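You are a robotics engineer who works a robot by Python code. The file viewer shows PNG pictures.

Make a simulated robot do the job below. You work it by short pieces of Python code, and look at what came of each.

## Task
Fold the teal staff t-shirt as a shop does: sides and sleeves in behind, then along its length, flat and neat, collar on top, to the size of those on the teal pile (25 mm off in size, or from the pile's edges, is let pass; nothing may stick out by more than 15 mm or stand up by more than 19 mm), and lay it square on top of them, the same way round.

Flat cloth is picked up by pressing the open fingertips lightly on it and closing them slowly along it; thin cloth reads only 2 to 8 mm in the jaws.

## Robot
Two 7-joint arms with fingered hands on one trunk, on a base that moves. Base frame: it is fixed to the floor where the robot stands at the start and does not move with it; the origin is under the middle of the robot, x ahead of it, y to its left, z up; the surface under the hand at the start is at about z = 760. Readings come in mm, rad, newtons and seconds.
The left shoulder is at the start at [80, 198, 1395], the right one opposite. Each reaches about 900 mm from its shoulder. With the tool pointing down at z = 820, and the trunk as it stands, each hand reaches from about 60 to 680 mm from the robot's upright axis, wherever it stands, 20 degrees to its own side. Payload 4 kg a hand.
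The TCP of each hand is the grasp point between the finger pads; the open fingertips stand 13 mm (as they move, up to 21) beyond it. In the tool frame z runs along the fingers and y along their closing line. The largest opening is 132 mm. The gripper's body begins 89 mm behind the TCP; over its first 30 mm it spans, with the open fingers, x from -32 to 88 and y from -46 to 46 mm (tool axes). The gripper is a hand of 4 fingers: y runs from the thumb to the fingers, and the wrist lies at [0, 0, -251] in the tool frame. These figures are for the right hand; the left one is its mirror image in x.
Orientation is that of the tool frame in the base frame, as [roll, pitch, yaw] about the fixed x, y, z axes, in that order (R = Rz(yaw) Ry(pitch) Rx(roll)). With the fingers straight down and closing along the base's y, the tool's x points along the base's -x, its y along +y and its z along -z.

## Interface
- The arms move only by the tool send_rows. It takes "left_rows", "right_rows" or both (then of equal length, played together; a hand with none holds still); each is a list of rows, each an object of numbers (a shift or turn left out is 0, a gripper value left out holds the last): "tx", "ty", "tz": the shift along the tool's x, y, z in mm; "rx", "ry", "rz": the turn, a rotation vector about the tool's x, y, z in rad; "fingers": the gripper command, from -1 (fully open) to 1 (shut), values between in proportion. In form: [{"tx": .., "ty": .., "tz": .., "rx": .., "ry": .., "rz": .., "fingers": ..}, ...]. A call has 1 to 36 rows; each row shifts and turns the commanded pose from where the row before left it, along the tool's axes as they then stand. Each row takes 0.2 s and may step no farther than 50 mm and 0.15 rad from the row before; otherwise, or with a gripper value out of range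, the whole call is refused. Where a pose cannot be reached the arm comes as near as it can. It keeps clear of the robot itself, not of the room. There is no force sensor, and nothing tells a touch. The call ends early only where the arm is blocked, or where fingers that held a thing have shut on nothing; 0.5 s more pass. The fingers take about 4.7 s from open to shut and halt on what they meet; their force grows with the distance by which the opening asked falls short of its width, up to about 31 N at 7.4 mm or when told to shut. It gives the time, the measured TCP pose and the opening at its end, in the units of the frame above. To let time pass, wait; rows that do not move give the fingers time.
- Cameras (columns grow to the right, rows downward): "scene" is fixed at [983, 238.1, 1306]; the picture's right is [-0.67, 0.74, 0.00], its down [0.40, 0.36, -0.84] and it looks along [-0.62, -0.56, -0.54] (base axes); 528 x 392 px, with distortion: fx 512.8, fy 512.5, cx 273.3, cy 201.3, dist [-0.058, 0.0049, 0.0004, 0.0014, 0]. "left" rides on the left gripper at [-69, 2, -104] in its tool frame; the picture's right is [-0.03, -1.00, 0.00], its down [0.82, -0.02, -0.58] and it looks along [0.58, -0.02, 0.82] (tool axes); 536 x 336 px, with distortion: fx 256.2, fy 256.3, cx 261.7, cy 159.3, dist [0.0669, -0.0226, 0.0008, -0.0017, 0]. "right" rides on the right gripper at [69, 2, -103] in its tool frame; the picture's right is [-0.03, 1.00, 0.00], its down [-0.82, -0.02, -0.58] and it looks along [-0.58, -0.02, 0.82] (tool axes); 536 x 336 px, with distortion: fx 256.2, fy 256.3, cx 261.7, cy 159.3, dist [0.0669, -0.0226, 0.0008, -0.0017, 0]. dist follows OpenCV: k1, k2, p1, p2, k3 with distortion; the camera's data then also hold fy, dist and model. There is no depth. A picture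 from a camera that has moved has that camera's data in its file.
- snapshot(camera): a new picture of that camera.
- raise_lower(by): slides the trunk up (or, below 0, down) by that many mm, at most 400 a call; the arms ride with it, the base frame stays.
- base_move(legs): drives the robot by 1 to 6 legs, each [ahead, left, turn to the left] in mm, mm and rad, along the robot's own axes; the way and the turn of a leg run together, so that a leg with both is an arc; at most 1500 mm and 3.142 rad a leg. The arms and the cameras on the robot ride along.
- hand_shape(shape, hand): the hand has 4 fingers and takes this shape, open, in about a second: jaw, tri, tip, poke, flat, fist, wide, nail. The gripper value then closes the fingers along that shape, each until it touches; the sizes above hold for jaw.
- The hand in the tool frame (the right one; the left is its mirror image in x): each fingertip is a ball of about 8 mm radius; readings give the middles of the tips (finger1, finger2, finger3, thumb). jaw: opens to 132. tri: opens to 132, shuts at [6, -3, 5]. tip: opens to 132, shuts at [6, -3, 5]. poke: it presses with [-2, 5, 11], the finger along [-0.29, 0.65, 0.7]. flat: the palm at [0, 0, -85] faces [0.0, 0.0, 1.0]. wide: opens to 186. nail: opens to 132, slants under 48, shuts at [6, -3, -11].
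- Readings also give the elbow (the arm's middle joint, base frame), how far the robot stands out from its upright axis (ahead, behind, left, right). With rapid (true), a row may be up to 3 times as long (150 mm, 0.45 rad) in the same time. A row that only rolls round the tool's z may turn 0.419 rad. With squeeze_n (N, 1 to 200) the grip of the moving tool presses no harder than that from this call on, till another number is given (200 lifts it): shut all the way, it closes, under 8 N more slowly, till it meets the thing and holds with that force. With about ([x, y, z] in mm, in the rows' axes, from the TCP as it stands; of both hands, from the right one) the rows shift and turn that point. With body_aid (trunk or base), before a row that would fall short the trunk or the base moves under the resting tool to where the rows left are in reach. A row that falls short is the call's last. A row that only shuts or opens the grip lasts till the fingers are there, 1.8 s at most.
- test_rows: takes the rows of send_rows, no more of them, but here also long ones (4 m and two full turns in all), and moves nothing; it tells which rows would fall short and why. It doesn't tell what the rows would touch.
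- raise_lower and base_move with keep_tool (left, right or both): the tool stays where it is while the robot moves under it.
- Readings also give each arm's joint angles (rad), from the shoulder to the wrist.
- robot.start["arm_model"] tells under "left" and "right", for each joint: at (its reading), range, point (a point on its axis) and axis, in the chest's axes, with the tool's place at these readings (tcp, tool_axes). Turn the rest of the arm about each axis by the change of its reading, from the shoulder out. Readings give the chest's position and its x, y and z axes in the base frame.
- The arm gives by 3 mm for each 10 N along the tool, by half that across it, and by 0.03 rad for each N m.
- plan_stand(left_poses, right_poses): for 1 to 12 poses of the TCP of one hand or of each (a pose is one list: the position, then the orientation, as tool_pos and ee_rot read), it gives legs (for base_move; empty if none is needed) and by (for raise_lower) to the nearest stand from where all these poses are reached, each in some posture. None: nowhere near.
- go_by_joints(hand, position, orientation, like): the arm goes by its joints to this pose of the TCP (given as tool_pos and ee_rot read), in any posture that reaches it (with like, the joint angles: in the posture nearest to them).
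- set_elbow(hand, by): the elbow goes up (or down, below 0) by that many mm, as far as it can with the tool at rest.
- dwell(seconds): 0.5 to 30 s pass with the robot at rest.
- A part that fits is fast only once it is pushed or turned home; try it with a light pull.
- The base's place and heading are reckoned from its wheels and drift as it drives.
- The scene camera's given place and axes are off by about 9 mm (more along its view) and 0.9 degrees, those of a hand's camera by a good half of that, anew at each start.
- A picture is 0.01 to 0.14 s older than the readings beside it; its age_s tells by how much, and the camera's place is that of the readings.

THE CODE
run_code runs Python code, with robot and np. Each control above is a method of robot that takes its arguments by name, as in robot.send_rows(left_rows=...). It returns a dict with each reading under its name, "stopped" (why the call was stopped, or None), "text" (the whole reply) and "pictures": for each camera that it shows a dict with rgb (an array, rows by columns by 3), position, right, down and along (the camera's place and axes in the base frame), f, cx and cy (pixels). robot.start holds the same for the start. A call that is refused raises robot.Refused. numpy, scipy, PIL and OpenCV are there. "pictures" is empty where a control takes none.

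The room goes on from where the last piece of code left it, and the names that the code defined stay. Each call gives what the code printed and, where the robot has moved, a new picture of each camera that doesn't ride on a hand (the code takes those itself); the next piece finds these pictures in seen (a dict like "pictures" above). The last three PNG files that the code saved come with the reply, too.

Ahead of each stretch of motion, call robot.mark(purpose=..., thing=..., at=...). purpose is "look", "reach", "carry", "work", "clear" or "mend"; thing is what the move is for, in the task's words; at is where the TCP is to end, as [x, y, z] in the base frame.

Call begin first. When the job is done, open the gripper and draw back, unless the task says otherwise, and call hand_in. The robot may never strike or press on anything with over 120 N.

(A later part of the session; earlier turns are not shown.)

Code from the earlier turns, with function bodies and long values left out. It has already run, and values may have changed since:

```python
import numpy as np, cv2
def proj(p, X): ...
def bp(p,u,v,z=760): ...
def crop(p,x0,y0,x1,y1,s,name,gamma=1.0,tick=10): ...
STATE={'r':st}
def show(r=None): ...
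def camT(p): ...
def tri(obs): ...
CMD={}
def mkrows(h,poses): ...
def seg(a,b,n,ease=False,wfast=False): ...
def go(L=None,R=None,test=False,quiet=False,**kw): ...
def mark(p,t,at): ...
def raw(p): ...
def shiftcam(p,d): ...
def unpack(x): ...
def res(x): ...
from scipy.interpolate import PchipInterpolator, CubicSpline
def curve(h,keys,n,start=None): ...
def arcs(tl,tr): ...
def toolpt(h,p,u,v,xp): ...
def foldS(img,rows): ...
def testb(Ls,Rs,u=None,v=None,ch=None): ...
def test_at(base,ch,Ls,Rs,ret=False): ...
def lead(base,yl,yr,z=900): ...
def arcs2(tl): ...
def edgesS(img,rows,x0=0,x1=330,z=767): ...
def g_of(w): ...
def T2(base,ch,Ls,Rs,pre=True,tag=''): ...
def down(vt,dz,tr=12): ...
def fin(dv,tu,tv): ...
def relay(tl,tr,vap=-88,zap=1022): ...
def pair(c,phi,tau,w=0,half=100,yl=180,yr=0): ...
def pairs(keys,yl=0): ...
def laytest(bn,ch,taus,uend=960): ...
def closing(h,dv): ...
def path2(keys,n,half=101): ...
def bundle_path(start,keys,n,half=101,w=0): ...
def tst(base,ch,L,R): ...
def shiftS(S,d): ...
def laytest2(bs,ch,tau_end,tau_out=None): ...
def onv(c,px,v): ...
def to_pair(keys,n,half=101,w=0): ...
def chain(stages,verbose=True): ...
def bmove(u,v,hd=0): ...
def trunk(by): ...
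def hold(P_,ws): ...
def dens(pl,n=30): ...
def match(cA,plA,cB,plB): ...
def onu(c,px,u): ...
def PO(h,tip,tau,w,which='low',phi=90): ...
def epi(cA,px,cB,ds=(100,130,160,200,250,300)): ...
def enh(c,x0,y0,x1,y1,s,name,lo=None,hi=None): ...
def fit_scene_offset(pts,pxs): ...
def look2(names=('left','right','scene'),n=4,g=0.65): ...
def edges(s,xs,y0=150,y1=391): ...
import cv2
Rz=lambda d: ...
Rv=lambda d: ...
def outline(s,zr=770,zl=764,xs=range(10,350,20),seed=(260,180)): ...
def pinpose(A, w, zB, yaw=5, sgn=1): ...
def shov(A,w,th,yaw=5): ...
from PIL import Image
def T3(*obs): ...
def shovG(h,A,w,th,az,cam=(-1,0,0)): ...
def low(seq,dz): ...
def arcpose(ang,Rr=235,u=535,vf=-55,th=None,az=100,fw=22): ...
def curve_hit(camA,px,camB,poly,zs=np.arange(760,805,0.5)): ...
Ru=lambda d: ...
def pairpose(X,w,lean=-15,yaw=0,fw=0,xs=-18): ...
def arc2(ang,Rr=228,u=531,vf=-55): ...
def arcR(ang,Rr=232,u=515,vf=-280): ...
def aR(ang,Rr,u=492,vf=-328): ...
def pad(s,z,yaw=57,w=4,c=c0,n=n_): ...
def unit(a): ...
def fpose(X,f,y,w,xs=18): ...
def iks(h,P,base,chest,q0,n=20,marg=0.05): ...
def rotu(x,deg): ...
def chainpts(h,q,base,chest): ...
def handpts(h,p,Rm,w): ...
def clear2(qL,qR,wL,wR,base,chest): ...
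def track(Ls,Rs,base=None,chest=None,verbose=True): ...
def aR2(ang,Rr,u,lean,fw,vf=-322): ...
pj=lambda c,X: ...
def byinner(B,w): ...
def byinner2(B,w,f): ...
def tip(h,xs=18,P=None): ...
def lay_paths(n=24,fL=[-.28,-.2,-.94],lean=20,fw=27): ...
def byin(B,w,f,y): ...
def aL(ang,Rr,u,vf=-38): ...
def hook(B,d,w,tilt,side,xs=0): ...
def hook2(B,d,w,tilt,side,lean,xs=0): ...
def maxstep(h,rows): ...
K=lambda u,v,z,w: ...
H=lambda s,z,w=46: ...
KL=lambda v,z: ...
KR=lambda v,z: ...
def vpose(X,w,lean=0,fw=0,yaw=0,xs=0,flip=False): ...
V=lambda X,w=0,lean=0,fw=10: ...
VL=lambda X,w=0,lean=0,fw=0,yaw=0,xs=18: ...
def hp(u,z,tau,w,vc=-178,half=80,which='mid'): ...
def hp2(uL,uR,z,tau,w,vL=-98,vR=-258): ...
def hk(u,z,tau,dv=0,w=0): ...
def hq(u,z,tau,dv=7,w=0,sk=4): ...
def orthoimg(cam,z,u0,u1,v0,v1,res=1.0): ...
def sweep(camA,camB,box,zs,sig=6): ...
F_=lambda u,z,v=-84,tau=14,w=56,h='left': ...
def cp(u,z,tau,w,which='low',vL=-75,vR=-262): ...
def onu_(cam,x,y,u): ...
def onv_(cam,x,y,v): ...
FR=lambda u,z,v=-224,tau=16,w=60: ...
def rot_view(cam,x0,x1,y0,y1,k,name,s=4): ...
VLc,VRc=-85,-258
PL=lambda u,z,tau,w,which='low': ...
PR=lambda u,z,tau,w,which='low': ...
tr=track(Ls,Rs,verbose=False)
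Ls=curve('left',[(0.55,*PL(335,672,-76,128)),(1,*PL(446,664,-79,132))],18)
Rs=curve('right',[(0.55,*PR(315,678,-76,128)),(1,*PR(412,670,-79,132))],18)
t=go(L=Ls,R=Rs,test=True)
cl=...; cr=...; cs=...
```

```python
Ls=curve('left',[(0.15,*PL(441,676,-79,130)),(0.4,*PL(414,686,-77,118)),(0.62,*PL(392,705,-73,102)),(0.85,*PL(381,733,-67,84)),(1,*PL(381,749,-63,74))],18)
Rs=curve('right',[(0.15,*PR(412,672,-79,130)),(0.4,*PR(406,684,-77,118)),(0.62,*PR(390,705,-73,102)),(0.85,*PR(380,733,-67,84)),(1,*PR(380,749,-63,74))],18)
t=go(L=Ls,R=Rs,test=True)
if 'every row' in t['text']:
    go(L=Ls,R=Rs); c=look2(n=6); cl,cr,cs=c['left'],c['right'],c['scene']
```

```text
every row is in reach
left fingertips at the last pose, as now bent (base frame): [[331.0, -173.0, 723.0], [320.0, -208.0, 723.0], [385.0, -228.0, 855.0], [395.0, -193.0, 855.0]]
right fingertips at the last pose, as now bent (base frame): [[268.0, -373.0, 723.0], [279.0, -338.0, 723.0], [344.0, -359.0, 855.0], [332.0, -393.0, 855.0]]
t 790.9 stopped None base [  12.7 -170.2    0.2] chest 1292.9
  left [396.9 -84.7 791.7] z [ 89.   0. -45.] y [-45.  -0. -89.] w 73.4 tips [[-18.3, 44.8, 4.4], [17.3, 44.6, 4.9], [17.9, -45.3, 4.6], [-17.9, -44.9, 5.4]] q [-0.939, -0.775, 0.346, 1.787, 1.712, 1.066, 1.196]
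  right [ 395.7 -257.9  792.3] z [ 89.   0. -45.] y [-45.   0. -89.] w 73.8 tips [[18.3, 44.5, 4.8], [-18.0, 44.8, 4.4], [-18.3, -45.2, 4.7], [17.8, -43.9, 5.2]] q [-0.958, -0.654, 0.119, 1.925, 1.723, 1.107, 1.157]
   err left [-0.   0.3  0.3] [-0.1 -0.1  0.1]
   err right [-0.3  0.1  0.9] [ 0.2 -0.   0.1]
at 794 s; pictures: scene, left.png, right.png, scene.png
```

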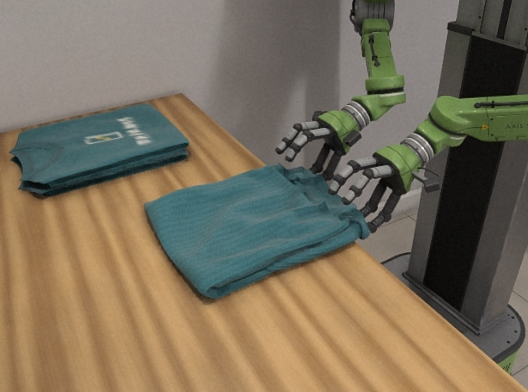

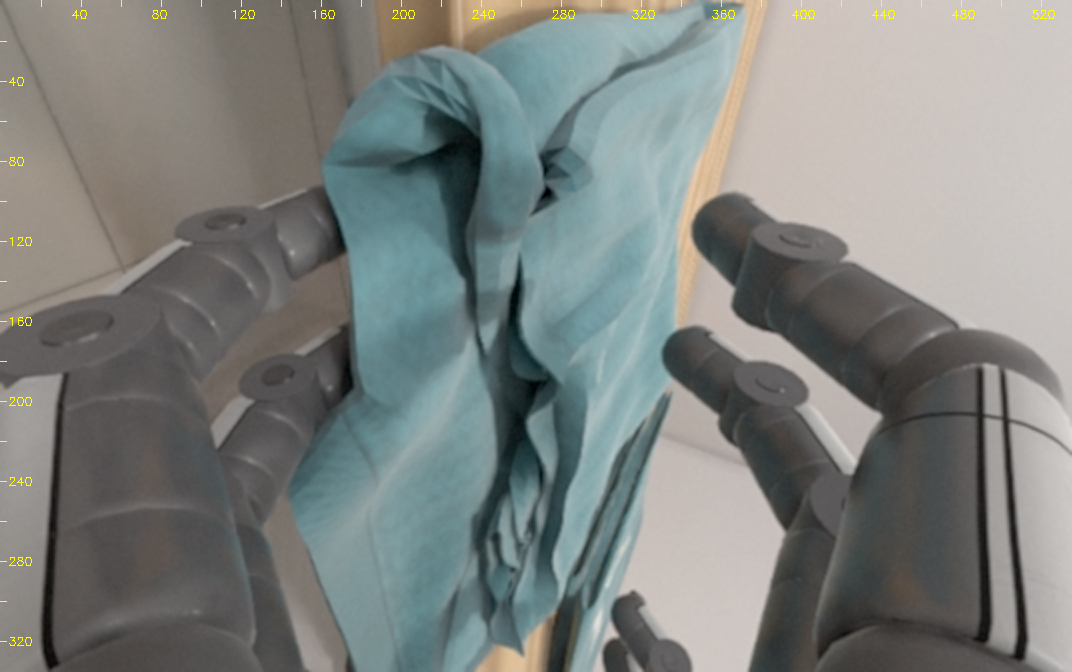

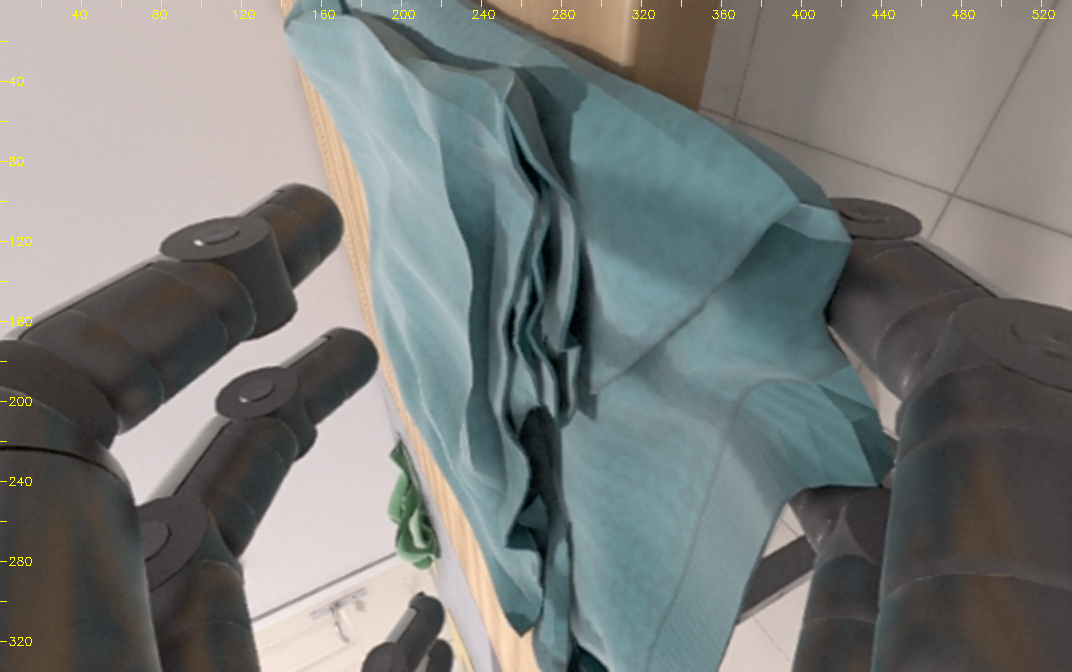

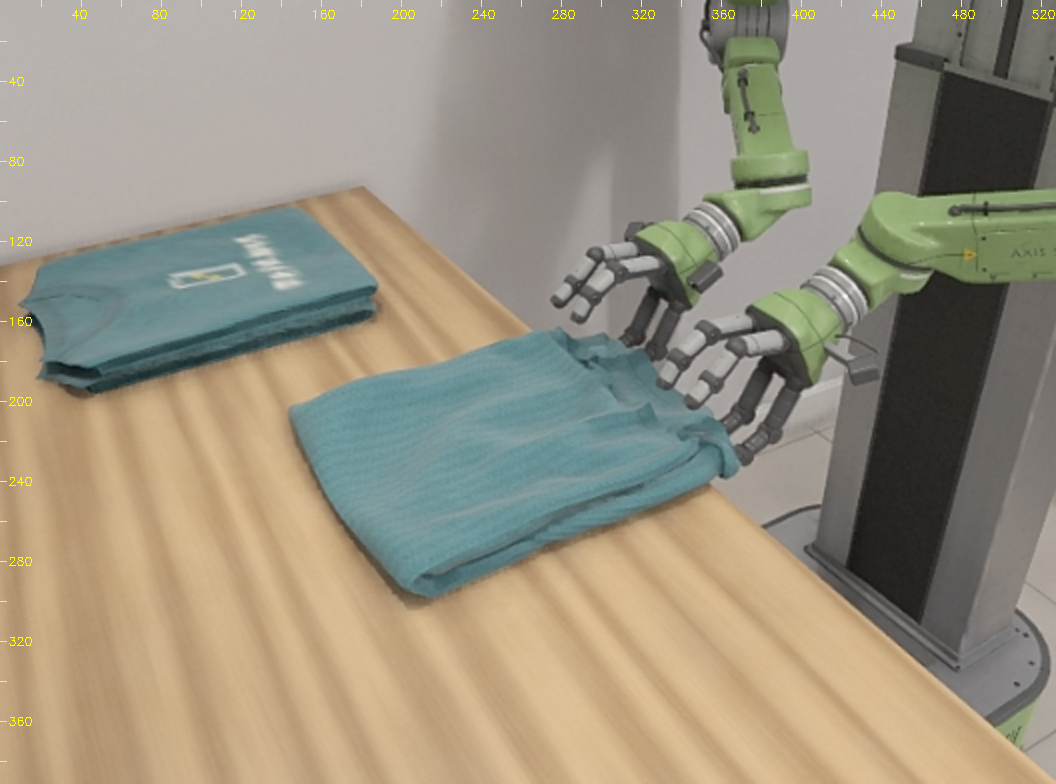

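```python
show()
c=look2(n=8); cl,cr,cs=c['left'],c['right'],c['scene']
rot_view(cl,120,380,0,336,1,'a.png',3.3); rot_view(cr,130,460,0,336,-1,'b.png',3.0); enh(cs,270,150,400,260,8,'c.png')
for nm,p in [('edge at outer finger',(161,82)),('edge between',(175,150)),('edge inner',(181,195)),('neckL',(143,246)),('rim top',(220,22)),('rim',(268,90))]:
    print(nm,[onu_(cl,*p,u).round().tolist() for u in (350,365,380,395)])
```

```text
t 790.9 stopped None base [  12.7 -170.2    0.2] chest 1292.9
  left [396.9 -84.7 791.7] z [ 89.   0. -45.] y [-45.  -0. -89.] w 73.4 tips [[-18.3, 44.8, 4.4], [17.3, 44.6, 4.9], [17.9, -45.3, 4.6], [-17.9, -44.9, 5.4]] q [-0.939, -0.775, 0.346, 1.787, 1.712, 1.066, 1.196]
  right [ 395.7 -257.9  792.3] z [ 89.   0. -45.] y [-45.   0. -89.] w 73.8 tips [[18.3, 44.5, 4.8], [-18.0, 44.8, 4.4], [-18.3, -45.2, 4.7], [17.8, -43.9, 5.2]] q [-0.958, -0.654, 0.119, 1.925, 1.723, 1.107, 1.157]
edge at outer finger [[350.0, -39.0, 784.0], [365.0, -47.0, 767.0], [380.0, -54.0, 751.0], [395.0, -61.0, 734.0]]
edge between [[350.0, -60.0, 784.0], [365.0, -74.0, 767.0], [380.0, -88.0, 750.0], [395.0, -101.0, 734.0]]
edge inner [[350.0, -79.0, 782.0], [365.0, -99.0, 765.0], [380.0, -119.0, 748.0], [395.0, -139.0, 731.0]]
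neckL [[350.0, -127.0, 749.0], [365.0, -162.0, 722.0], [380.0, -198.0, 694.0], [395.0, -234.0, 666.0]]
rim top [[350.0, -25.0, 803.0], [365.0, -27.0, 792.0], [380.0, -30.0, 782.0], [395.0, -32.0, 771.0]]
rim [[350.0, -36.0, 813.0], [365.0, -42.0, 806.0], [380.0, -48.0, 799.0], [395.0, -54.0, 792.0]]
at 801 s; pictures: a.png, b.png, c.png
```

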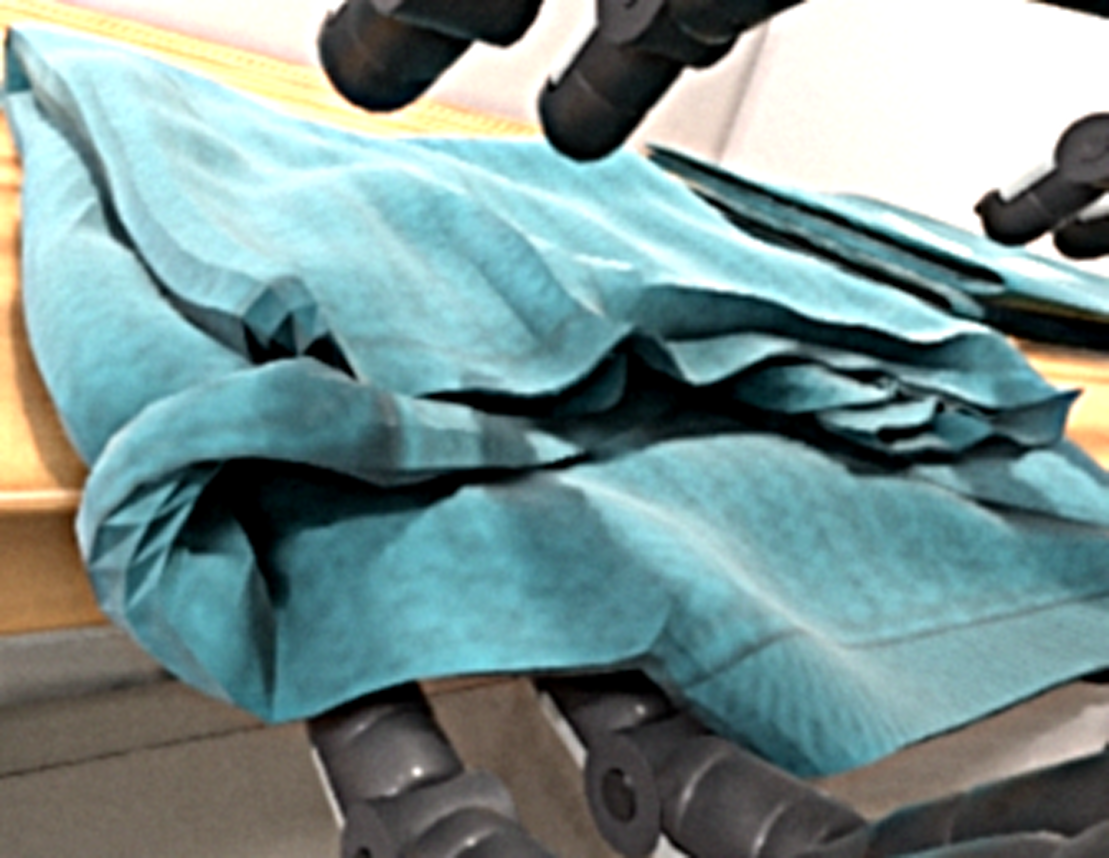

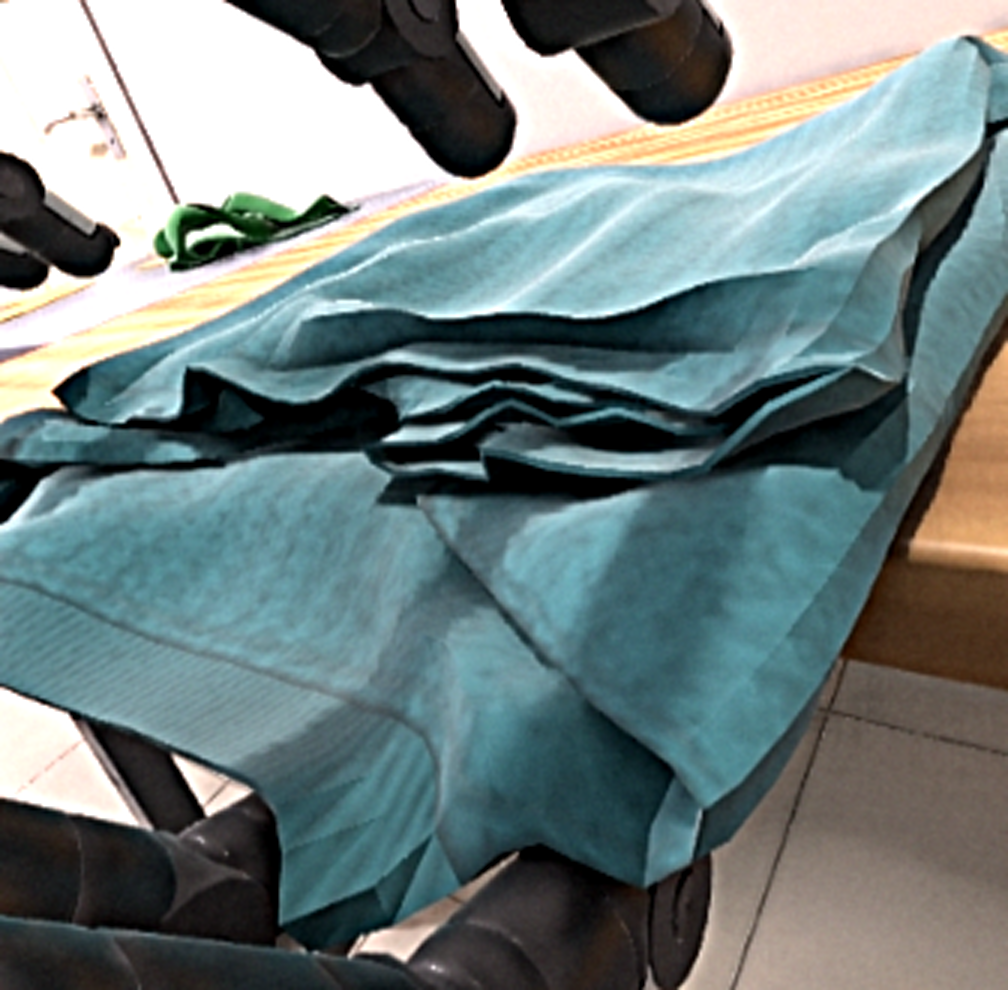

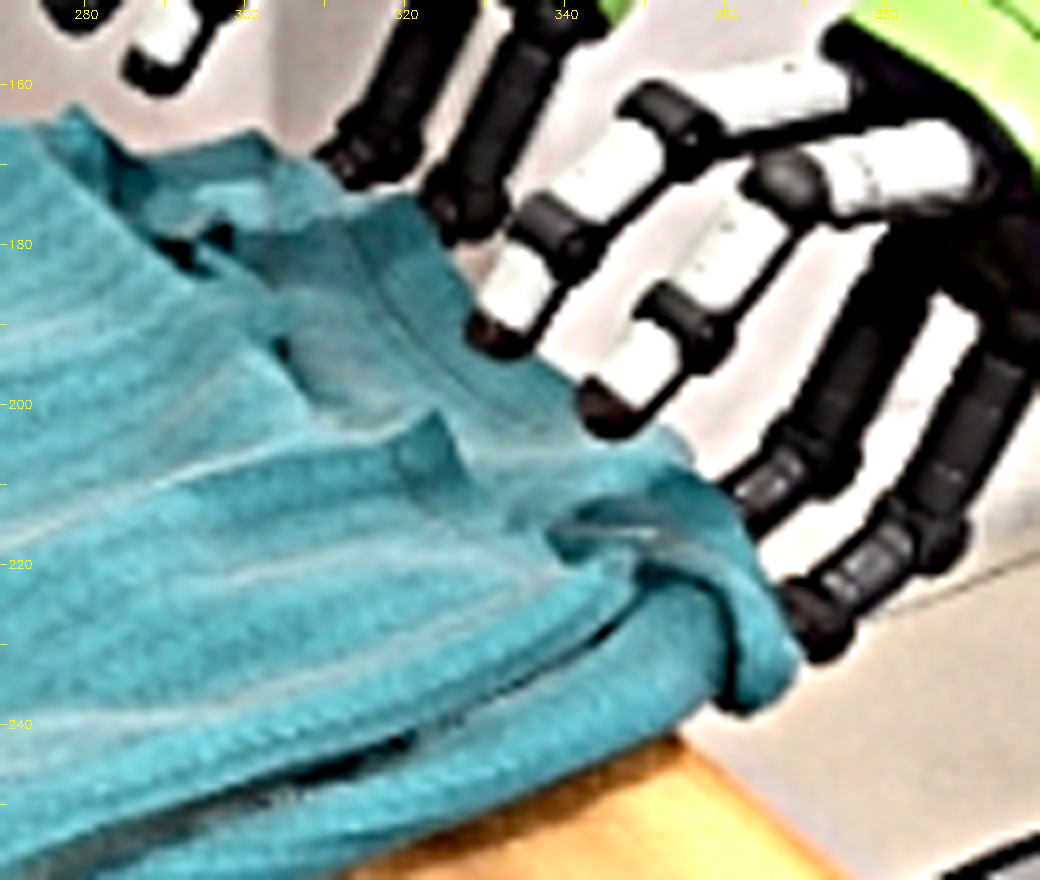

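```python
def LU(h,v,lo,up):
    d=np.array(up,float)-lo; w=np.hypot(*d)-16; tau=-np.degrees(np.arctan2(d[1],d[0]))
    return PO(h,[lo[0],v,lo[1]],tau,max(w,0),'low')
def balls(P): 
    p,Rm,w=P; return (p+Rm@[0,w/2+8,5]).round(),(p+Rm@[0,-w/2-8,5]).round()
def lupath(h,keys,n):
    "keys: (t,v,ul,zl,uu,zu) starting from the present command"
    lo,up=balls(CMD[h]); K=np.array([(0,lo[1],lo[0],lo[2],up[0],up[2])]+list(keys),float)
    f=PchipInterpolator(K[:,0],K[:,1:]); return [LU(h,x[0],x[1:3],x[3:5]) for x in f(np.linspace(0,1,n+1)[1:])]
mark('work','teal staff t-shirt: left shoulder corner',[378,-62,765])
Ls=lupath('left',[(0.15,-72,381,745,428,815),(0.3,-62,382,746,430,797),(0.4,-62,382,748,424,790),(0.7,-62,380,750,396,790),(1,-62,372,751,373,783)],26)
print([(balls(P)[0][[0,2]].tolist(),balls(P)[1][[0,2]].tolist(),round(P[2])) for P in Ls[::3]],maxstep('left',Ls))
t=go(L=Ls,test=True); tr=track(Ls,[CMD['right']]*len(Ls),verbose=False); print(min(int(x[4][0]) for x in tr))
if 'every row' in t['text'] and min(x[4][0] for x in tr)>10:
    go(L=Ls[:10],quiet=True); c=look2(n=6); cl,cr,cs=c['left'],c['right'],c['scene']; show()
    enh(cs,270,150,400,260,8,'c.png')
```

```text
[([381.0, 747.0], [424.0, 826.0], 73), ([381.0, 745.0], [428.0, 815.0], 68), ([382.0, 746.0], [430.0, 800.0], 57), ([382.0, 748.0], [425.0, 790.0], 45), ([382.0, 749.0], [415.0, 790.0], 37), ([381.0, 750.0], [404.0, 790.0], 31), ([380.0, 750.0], [393.0, 790.0], 26), ([377.0, 751.0], [384.0, 788.0], 22), ([373.0, 751.0], [376.0, 784.0], 17)] (np.float64(4.472370691944772), np.float64(0.06347471286793747))
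every row is in reach
left fingertips at the last pose, as now bent (base frame): [[341.0, -152.0, 722.0], [330.0, -187.0, 722.0], [333.0, -187.0, 812.0], [344.0, -153.0, 812.0]]
67
t 804.0 stopped None base [  12.7 -170.2    0.2] chest 1292.9
  left [399.6 -61.7 772.1] z [ 70.   0. -71.] y [-71.  -0. -70.] w 41.1 tips [[-18.0, 28.3, 5.1], [17.9, 27.9, 5.3], [18.0, -27.7, 5.3], [-18.0, -28.7, 5.2]] q [-0.586, -0.845, 0.52, 1.817, 2.337, 1.023, 0.525]
  right [ 395.8 -258.1  792. ] z [ 89.   0. -45.] y [-45.   0. -89.] w 73.8 tips [[18.3, 44.5, 4.8], [-18.0, 44.8, 4.4], [-18.3, -45.2, 4.7], [17.8, -43.9, 5.2]] q [-0.956, -0.654, 0.119, 1.925, 1.723, 1.105, 1.159]
at 807 s; pictures: scene, right.png, scene.png, c.png
```

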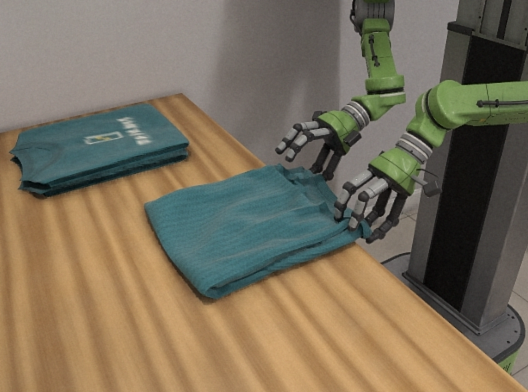

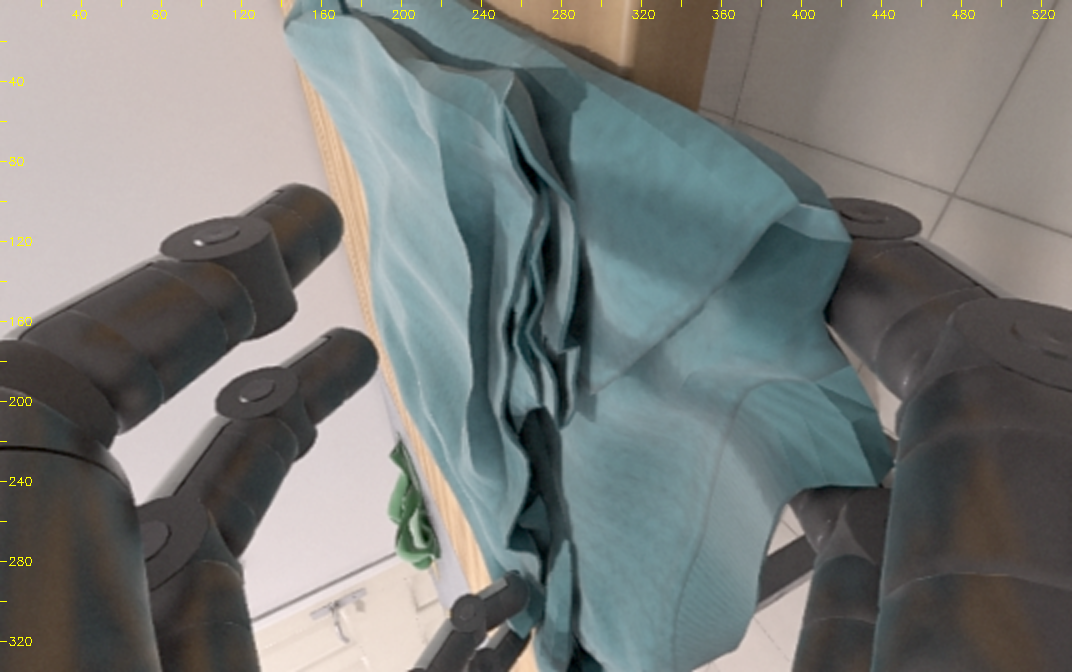

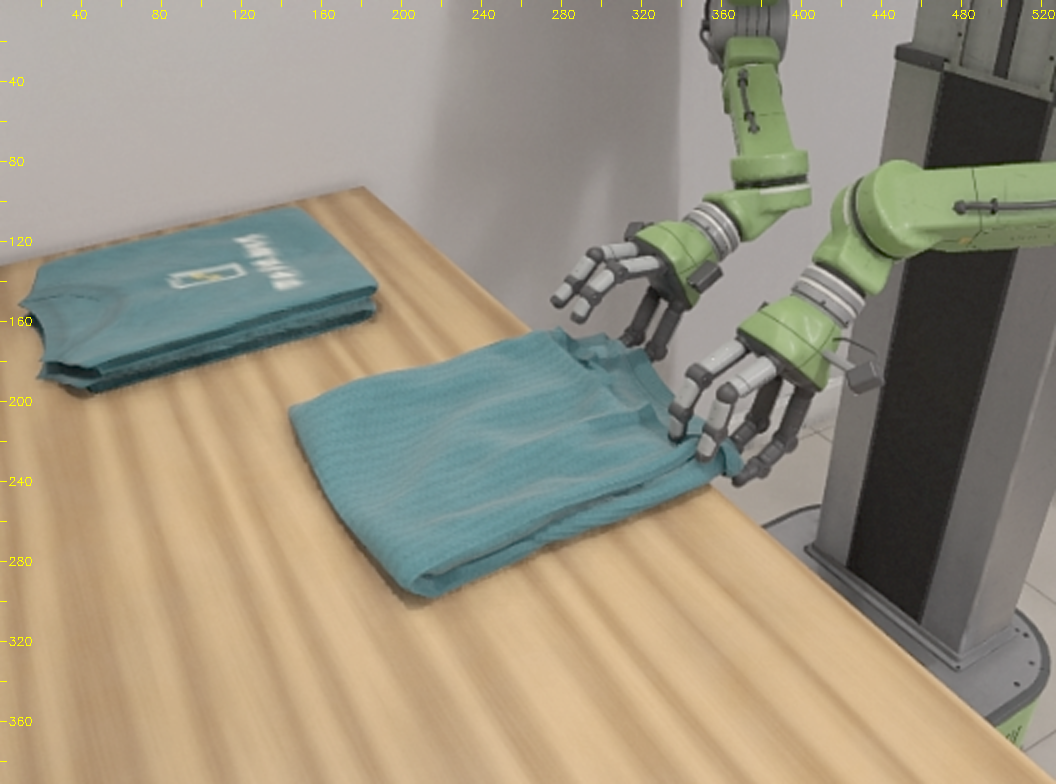

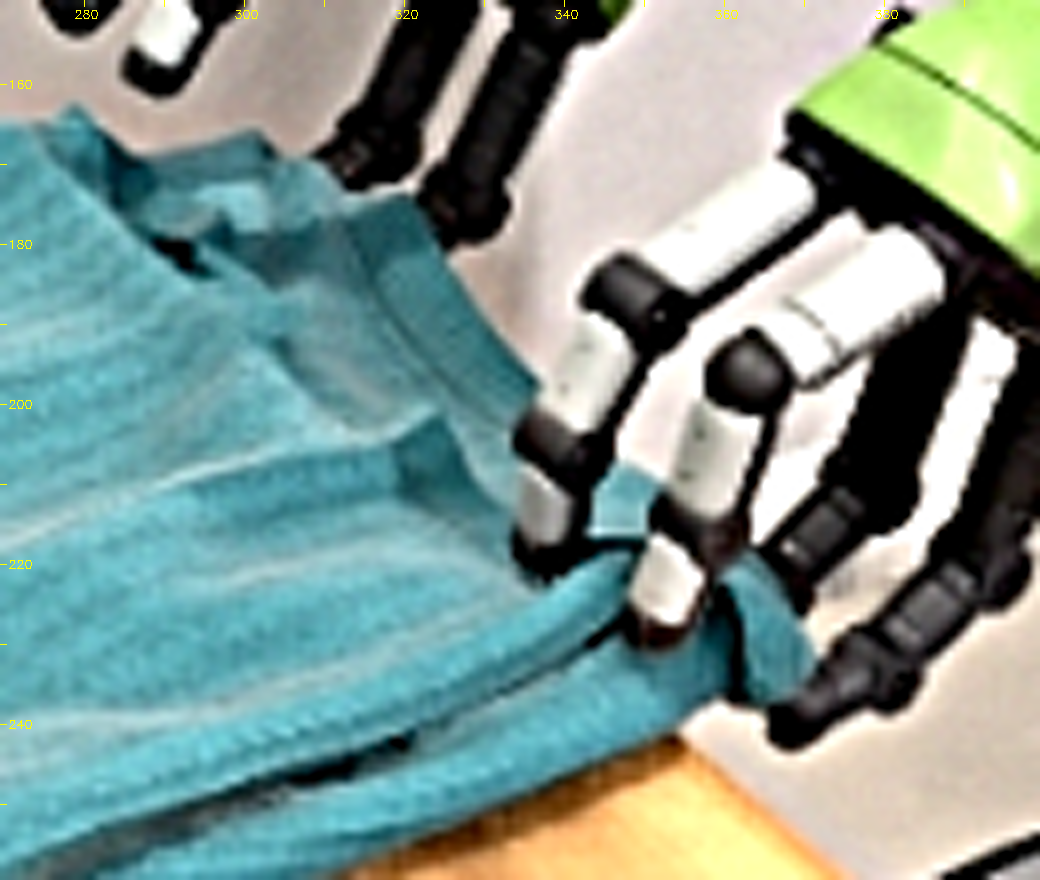

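```python
Ls=lupath('left',[(0.15,-61,382,748,420,787),(0.55,-61,380,749,397,786),(0.8,-61,374,750,378,786),(1,-61,366,750,366,783)],18)
t=go(L=Ls,test=True); print(maxstep('left',Ls))
if 'every row' in t['text']:
    go(L=Ls); c=look2(n=6); cl,cr,cs=c['left'],c['right'],c['scene']
    enh(cs,270,150,400,260,8,'c.png'); crop(cl,0,0,536,336,2,'d.png',0.65,20)
```

```text
every row is in reach
left fingertips at the last pose, as now bent (base frame): [[337.0, -150.0, 737.0], [326.0, -184.0, 737.0], [326.0, -184.0, 797.0], [337.0, -150.0, 797.0]]
(np.float64(3.09266870227821), np.float64(0.07561601933906704))
t 810.8 stopped None base [  12.7 -170.2    0.2] chest 1292.9
  left [360.9 -60.9 766.6] z [100.  -0.  -0.] y [  -0.   -0. -100.] w 17.0 tips [[-17.9, 16.6, 5.4], [17.4, 17.3, 5.4], [18.0, -17.4, 5.1], [-17.6, -16.9, 4.7]] q [-1.374, -0.541, 0.066, 1.381, 0.929, 1.695, 1.737]
  right [ 395.8 -258.   792. ] z [ 89.   0. -45.] y [-45.   0. -89.] w 73.8 tips [[18.3, 44.5, 4.8], [-18.0, 44.8, 4.4], [-18.3, -45.2, 4.7], [17.8, -43.9, 5.2]] q [-0.956, -0.654, 0.119, 1.925, 1.723, 1.105, 1.159]
   err left [-0.1  0.1  0.1] [-0.3  0.  -0.2]
   err right [-0.2  0.   0.6] [ 0.2 -0.   0.1]
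at 814 s; pictures: scene, scene.png, c.png, d.png
```

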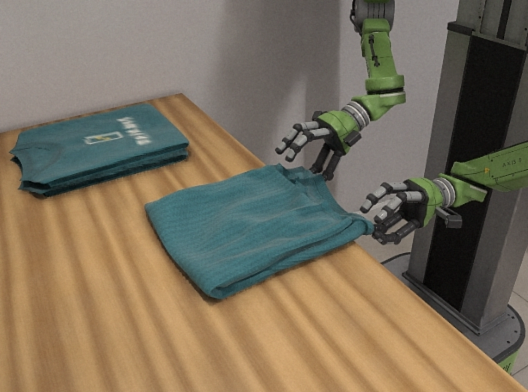

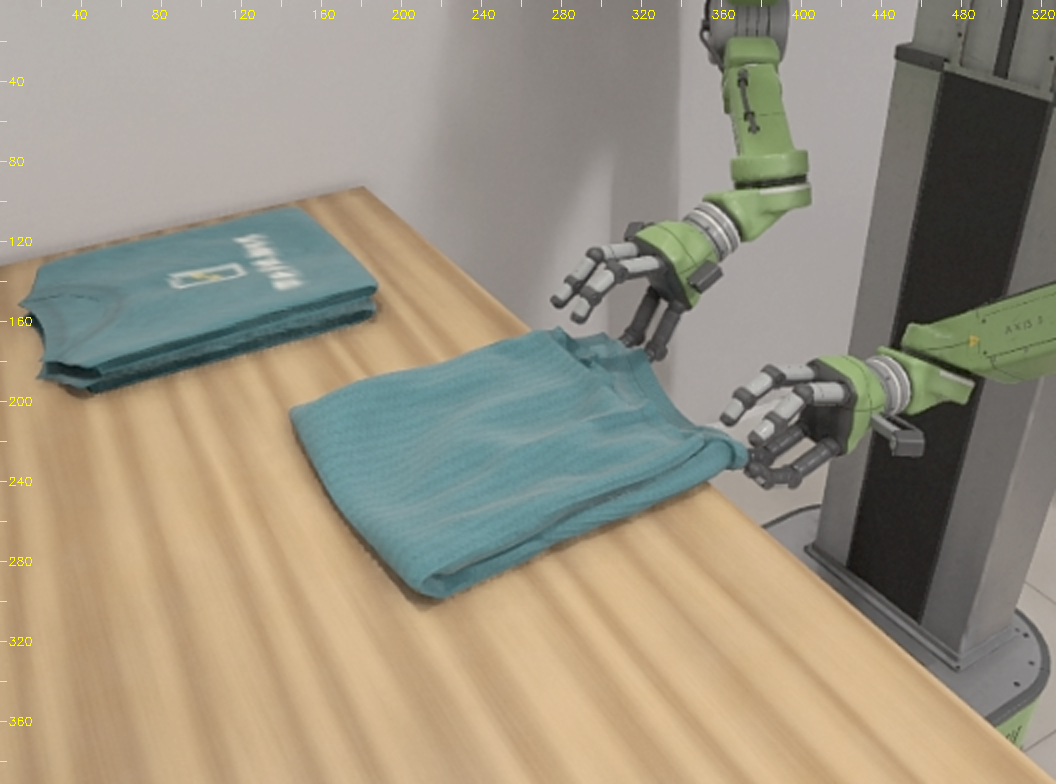

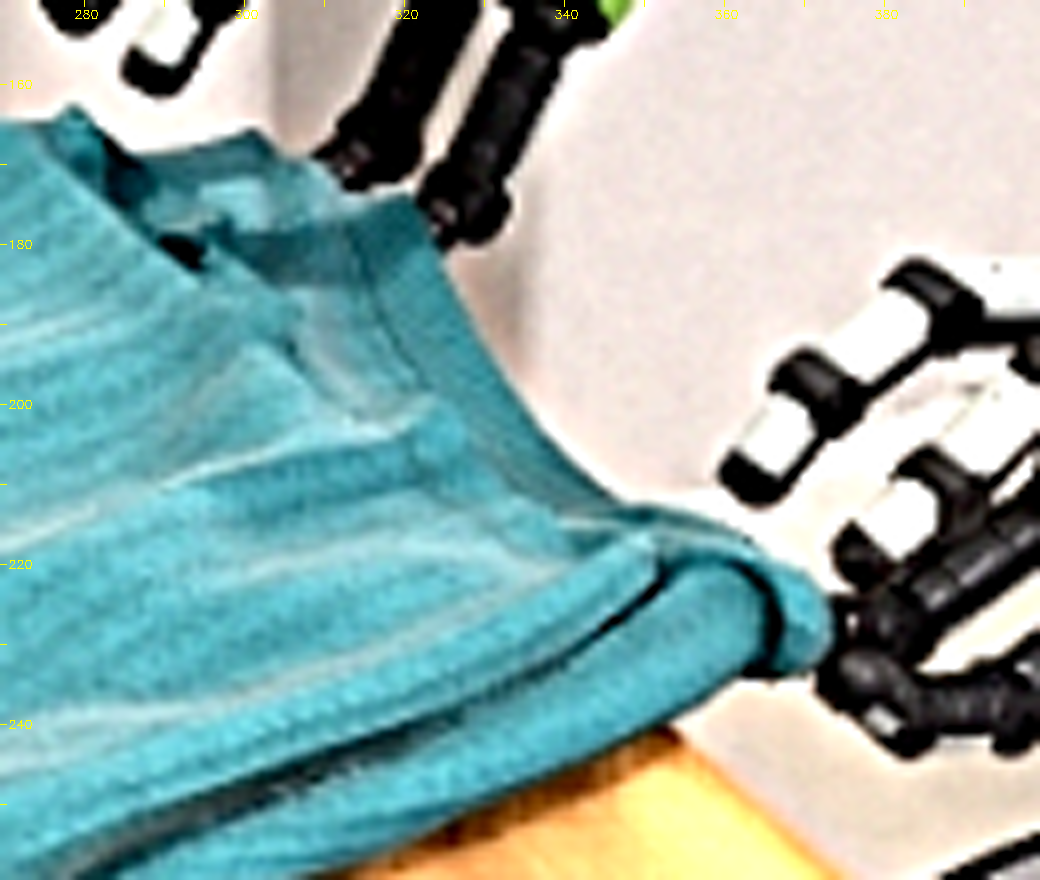

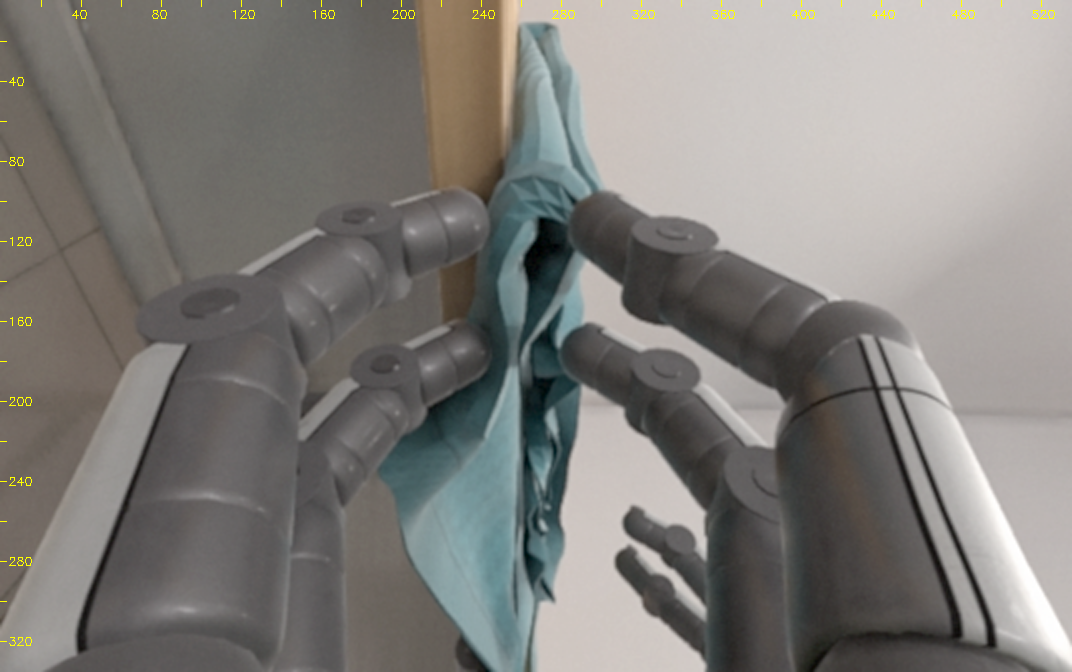

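```python
c=look2(n=12); cl,cr,cs=c['left'],c['right'],c['scene']
rot_view(cl,170,330,60,280,1,'a.png',5.4); enh(cs,325,195,390,250,16,'b.png'); enh(cr,200,180,460,336,4,'c.png')
print(cl['position'])
for p in [(270,82),(248,92),(295,98),(270,112),(262,140),(283,130),(187,238)]: print(p,[onu_(cl,*p,u).round().tolist() for u in (375,385,395)])
for p in [(373,228),(366,228),(358,219),(362,234),(345,213)]: print(p,[onv_(cs,*p,v).round().tolist() for v in (-40,-55,-70)])
for P_ in balls(CMD['left']): print(P_,proj(cs,P_+[0,18,0]),proj(cs,P_-[0,18,0]))
```

```text
[258.6   6.9 763. ]
(270, 82) [[375.0, -33.0, 768.0], [385.0, -36.0, 768.0], [395.0, -39.0, 768.0]]
(248, 92) [[375.0, -37.0, 757.0], [385.0, -41.0, 757.0], [395.0, -45.0, 757.0]]
(295, 98) [[375.0, -40.0, 780.0], [385.0, -44.0, 781.0], [395.0, -48.0, 783.0]]
(270, 112) [[375.0, -47.0, 768.0], [385.0, -52.0, 769.0], [395.0, -57.0, 769.0]]
(262, 140) [[375.0, -63.0, 765.0], [385.0, -69.0, 765.0], [395.0, -75.0, 765.0]]
(283, 130) [[375.0, -57.0, 775.0], [385.0, -63.0, 776.0], [395.0, -68.0, 777.0]]
(187, 238) [[375.0, -145.0, 714.0], [385.0, -158.0, 710.0], [395.0, -171.0, 706.0]]
(373, 228) [[383.0, -40.0, 784.0], [369.0, -55.0, 770.0], [355.0, -70.0, 755.0]]
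(366, 228) [[399.0, -40.0, 790.0], [385.0, -55.0, 776.0], [372.0, -70.0, 761.0]]
(358, 219) [[418.0, -40.0, 815.0], [405.0, -55.0, 802.0], [392.0, -70.0, 788.0]]
(362, 234) [[406.0, -40.0, 780.0], [393.0, -55.0, 766.0], [380.0, -70.0, 751.0]]
(345, 213) [[446.0, -40.0, 837.0], [434.0, -55.0, 824.0], [422.0, -70.0, 811.0]]
[366. -61. 750.] (array(377.7), array(240.1)) (array(364.9), array(229.5))
[366. -61. 783.] (array(379.7), array(224.7)) (array(366.5), array(214.4))
at 816 s; pictures: a.png, b.png, c.png
```

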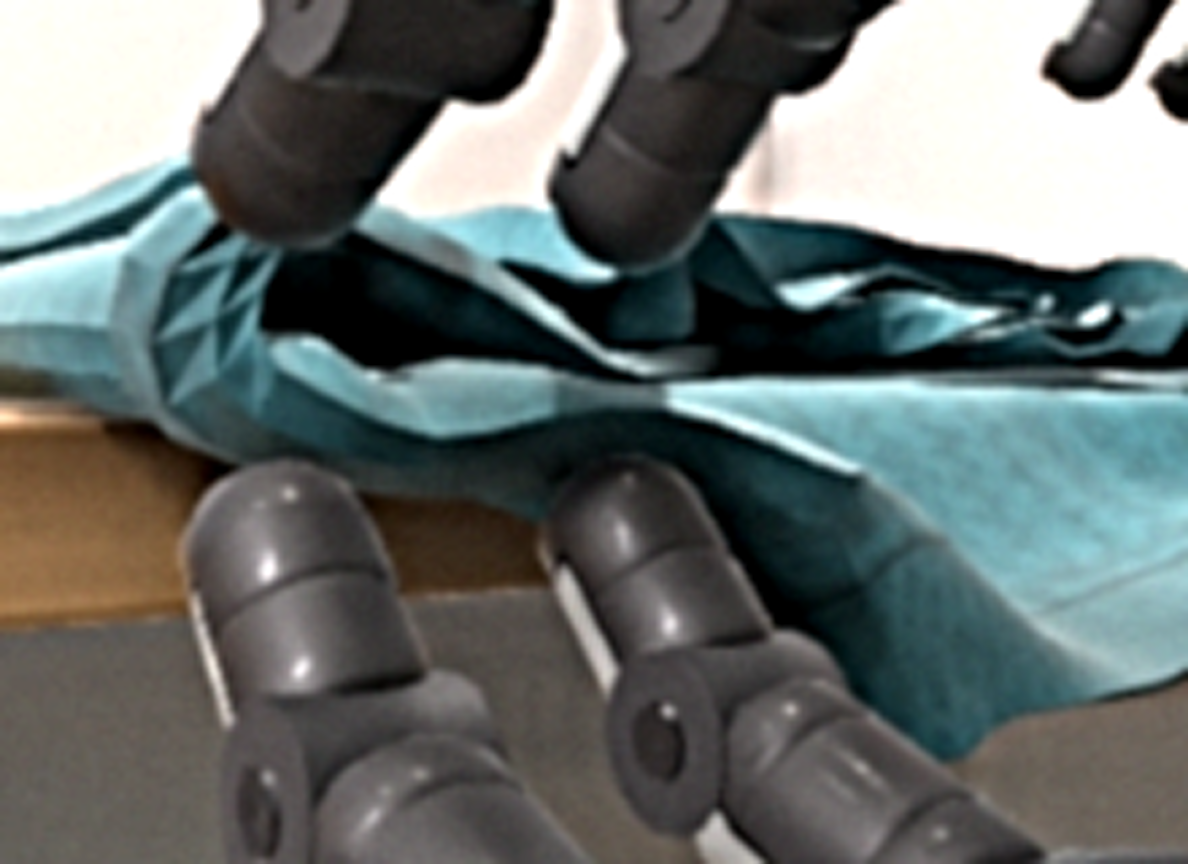

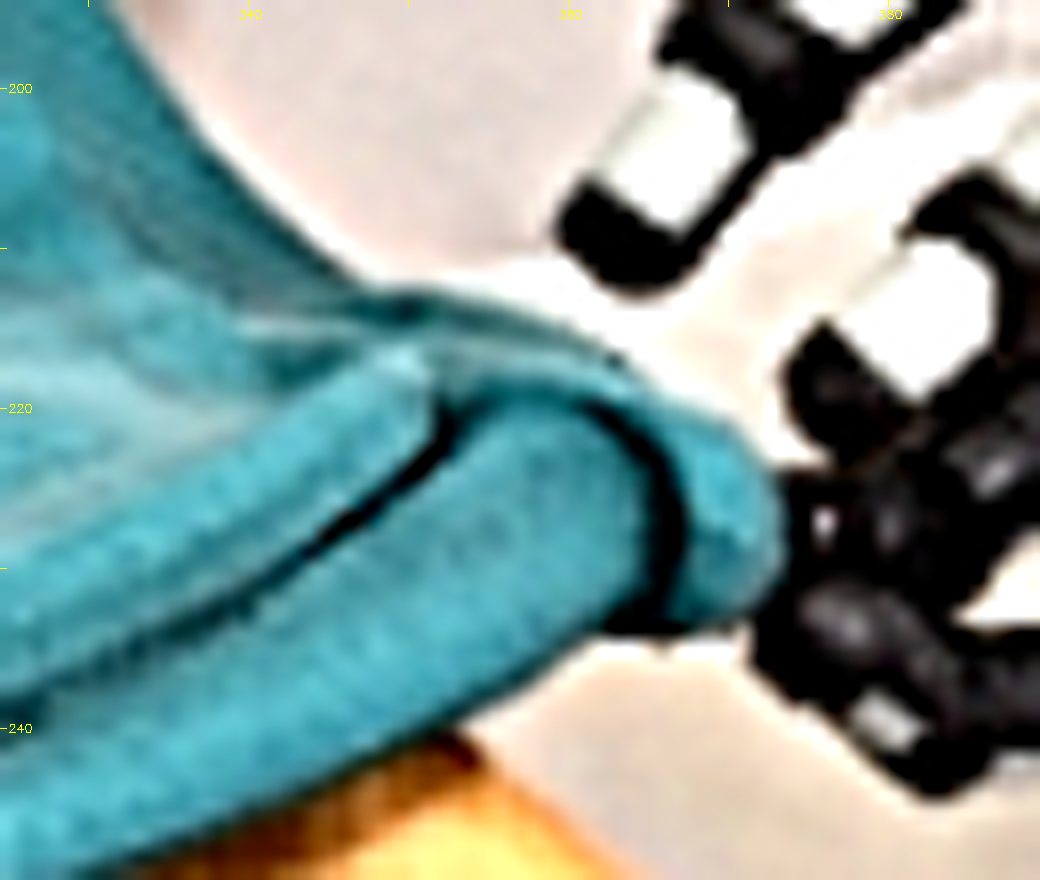

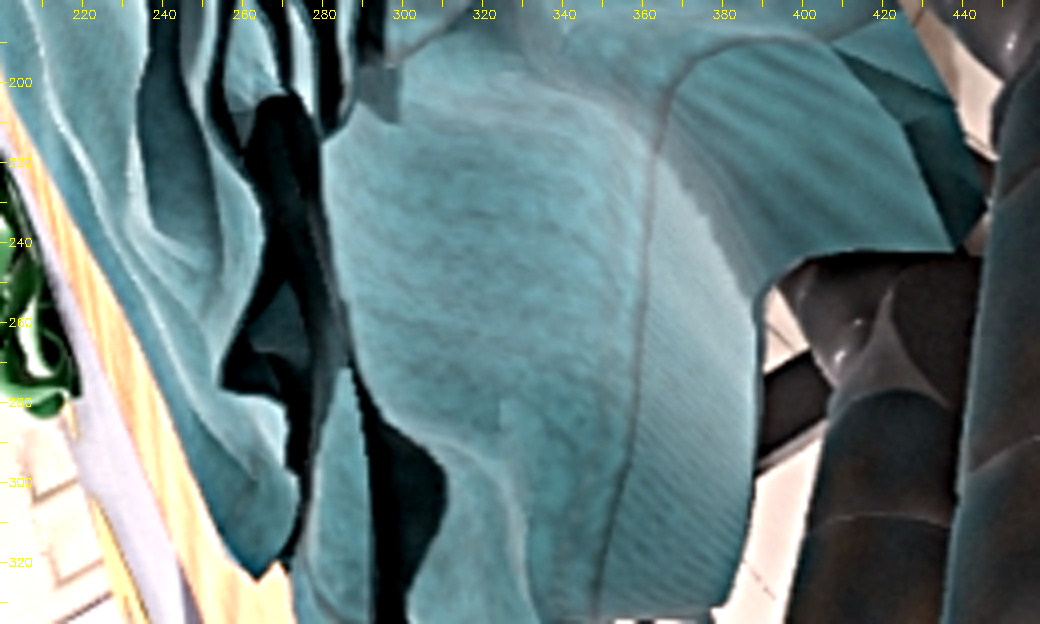

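```python
def OP(X,w,phi,tau=-86,xs=-18):
    Rm=PO('left',[0,0,0],tau,w,'mid',phi)[1]; return (np.array(X,float)-Rm@np.array([xs,0,5.]),Rm,w)
mark('mend','teal staff t-shirt: left shoulder corner',[385,-55,768])
Ls=curve('left',[(0.55,*OP([378,-26,768],50,62)),(1,*OP([399,-22,767],50,48))],11)
t=go(L=Ls,test=True); tr=track(Ls,[CMD['right']]*len(Ls),verbose=False); print(min(int(x[4][0]) for x in tr),maxstep('left',Ls))
print('max u of hand',max(p_[0]+r_ for p_,r_ in handpts('left',*Ls[-1])))
if 'every row' in t['text'] and min(x[4][0] for x in tr)>10:
    go(L=Ls); c=look2(n=8); cl,cr,cs=c['left'],c['right'],c['scene']
    enh(cs,310,180,400,260,12,'c.png'); crop(cl,0,0,536,336,2,'d.png',0.65,20)
```

```text
left hand would fall short: row 4, 5, 6, 7, 8, 9, 10, 11 (row 4: the arm can't take that pose from this posture; short by 3.0 mm and 0.07 rad; another posture of the arm reaches the last pose; with body_aid the robot looks for a place from which the rows are in reach)
left fingertips at the last pose, as now bent (base frame): [[374.0, -139.0, 750.0], [343.0, -157.0, 750.0], [344.0, -159.0, 784.0], [375.0, -141.0, 784.0]]
128 (np.float64(4.994448070658975), np.float64(0.08157933941030569))
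max u of hand 411.7106923627144
at 816 s; pictures: scene
```

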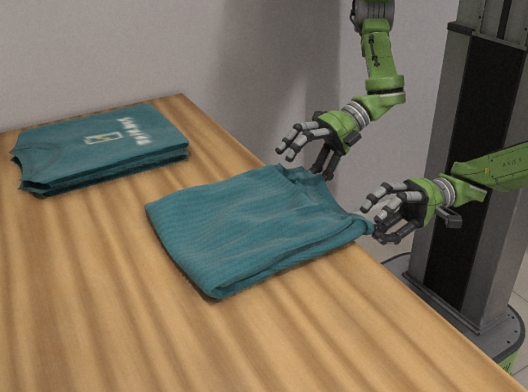

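```python
qL=np.array(STATE['r']['left_joint angles'])
for tau in (-78,-70,-62):
    for phi in (75,62,50):
        Ls=curve('left',[(0.55,*OP([378,-34,768],50,(phi+90)/2,tau=tau)),(1,*OP([399,-40,767],50,phi,tau=tau))],10)
        Ls+=seg(Ls[-1],OP([401,-48,768],12,phi,tau=tau),3); Ls+=seg(Ls[-1],OP([350,-48,768],12,phi,tau=tau),5)
        t=robot.test_rows(left_rows=mkrows('left',Ls))['text']; print(tau,phi,t[:110])
```

```text
-78 75 every row is in reach
left fingertips at the last pose, as now bent (base frame): [[317.0, -148.0, 752.0], [29
-78 62 left hand would fall short: row 8, 9, 10 (row 8: joint 7 at its end (1 is at the shoulder); short by 3.0 mm an
-78 50 left hand would fall short: row 5, 6, 7, 8, 9, 10 (row 5: joint 7 at its end (1 is at the shoulder); short by 
-70 75 every row is in reach
left fingertips at the last pose, as now bent (base frame): [[315.0, -146.0, 753.0], [29
-70 62 left hand would fall short: row 8, 9, 10 (row 8: the arm can't take that pose from this posture; short by 3.0 
-70 50 left hand would fall short: row 5, 6, 7, 8, 9, 10 (row 5: the arm can't take that pose from this posture; shor
-62 75 every row is in reach
left fingertips at the last pose, as now bent (base frame): [[313.0, -145.0, 754.0], [29
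-62 62 left hand would fall short: row 9, 10 (row 9: the arm would meet the robot's body; short by 5.0 mm and 0.052 r
-62 50 left hand would fall short: row 5, 6, 7, 8, 9, 10 (row 5: the arm can't take that pose from this posture; shor
at 816 s; pictures: scene
```

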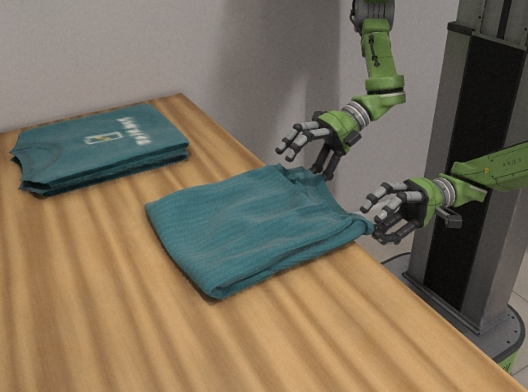

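```python
Ls=lupath('left',[(0.45,-34,368,745,374,800),(1,-30,399,744,407,800)],11)
t=go(L=Ls,test=True); print(maxstep('left',Ls))
if 'every row' in t['text']:
    go(L=Ls); c=look2(n=8); cl,cr,cs=c['left'],c['right'],c['scene']
    enh(cs,310,180,400,260,12,'c.png'); crop(cl,0,0,536,336,2,'d.png',0.65,20)
```

```text
every row is in reach
left fingertips at the last pose, as now bent (base frame): [[379.0, -131.0, 756.0], [368.0, -165.0, 756.0], [373.0, -166.0, 789.0], [384.0, -132.0, 789.0]]
(np.float64(7.740869738630428), np.float64(0.029159725266108195))
t 818.5 stopped None base [  12.7 -170.2    0.2] chest 1292.9
  left [398.1 -29.8 772.4] z [ 99.  -0. -15.] y [-15.  -0. -99.] w 38.4 tips [[-18.0, 27.4, 5.4], [18.4, 27.7, 5.6], [17.9, -27.7, 6.1], [-17.9, -28.3, 6.2]] q [-0.763, -0.67, 0.115, 1.574, 0.967, 0.948, 1.951]
  right [ 395.7 -258.1  792.1] z [ 89.   0. -45.] y [-45.   0. -89.] w 73.8 tips [[18.3, 44.5, 4.8], [-18.0, 44.8, 4.4], [-18.3, -45.2, 4.7], [17.8, -43.9, 5.2]] q [-0.956, -0.654, 0.119, 1.925, 1.723, 1.105, 1.159]
   err left [ 0.   0.2 -0.3] [-0.1  0.2 -0. ]
   err right [-0.3 -0.1  0.7] [ 0.2 -0.   0.1]
at 819 s; pictures: scene, scene.png, c.png, d.png
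```

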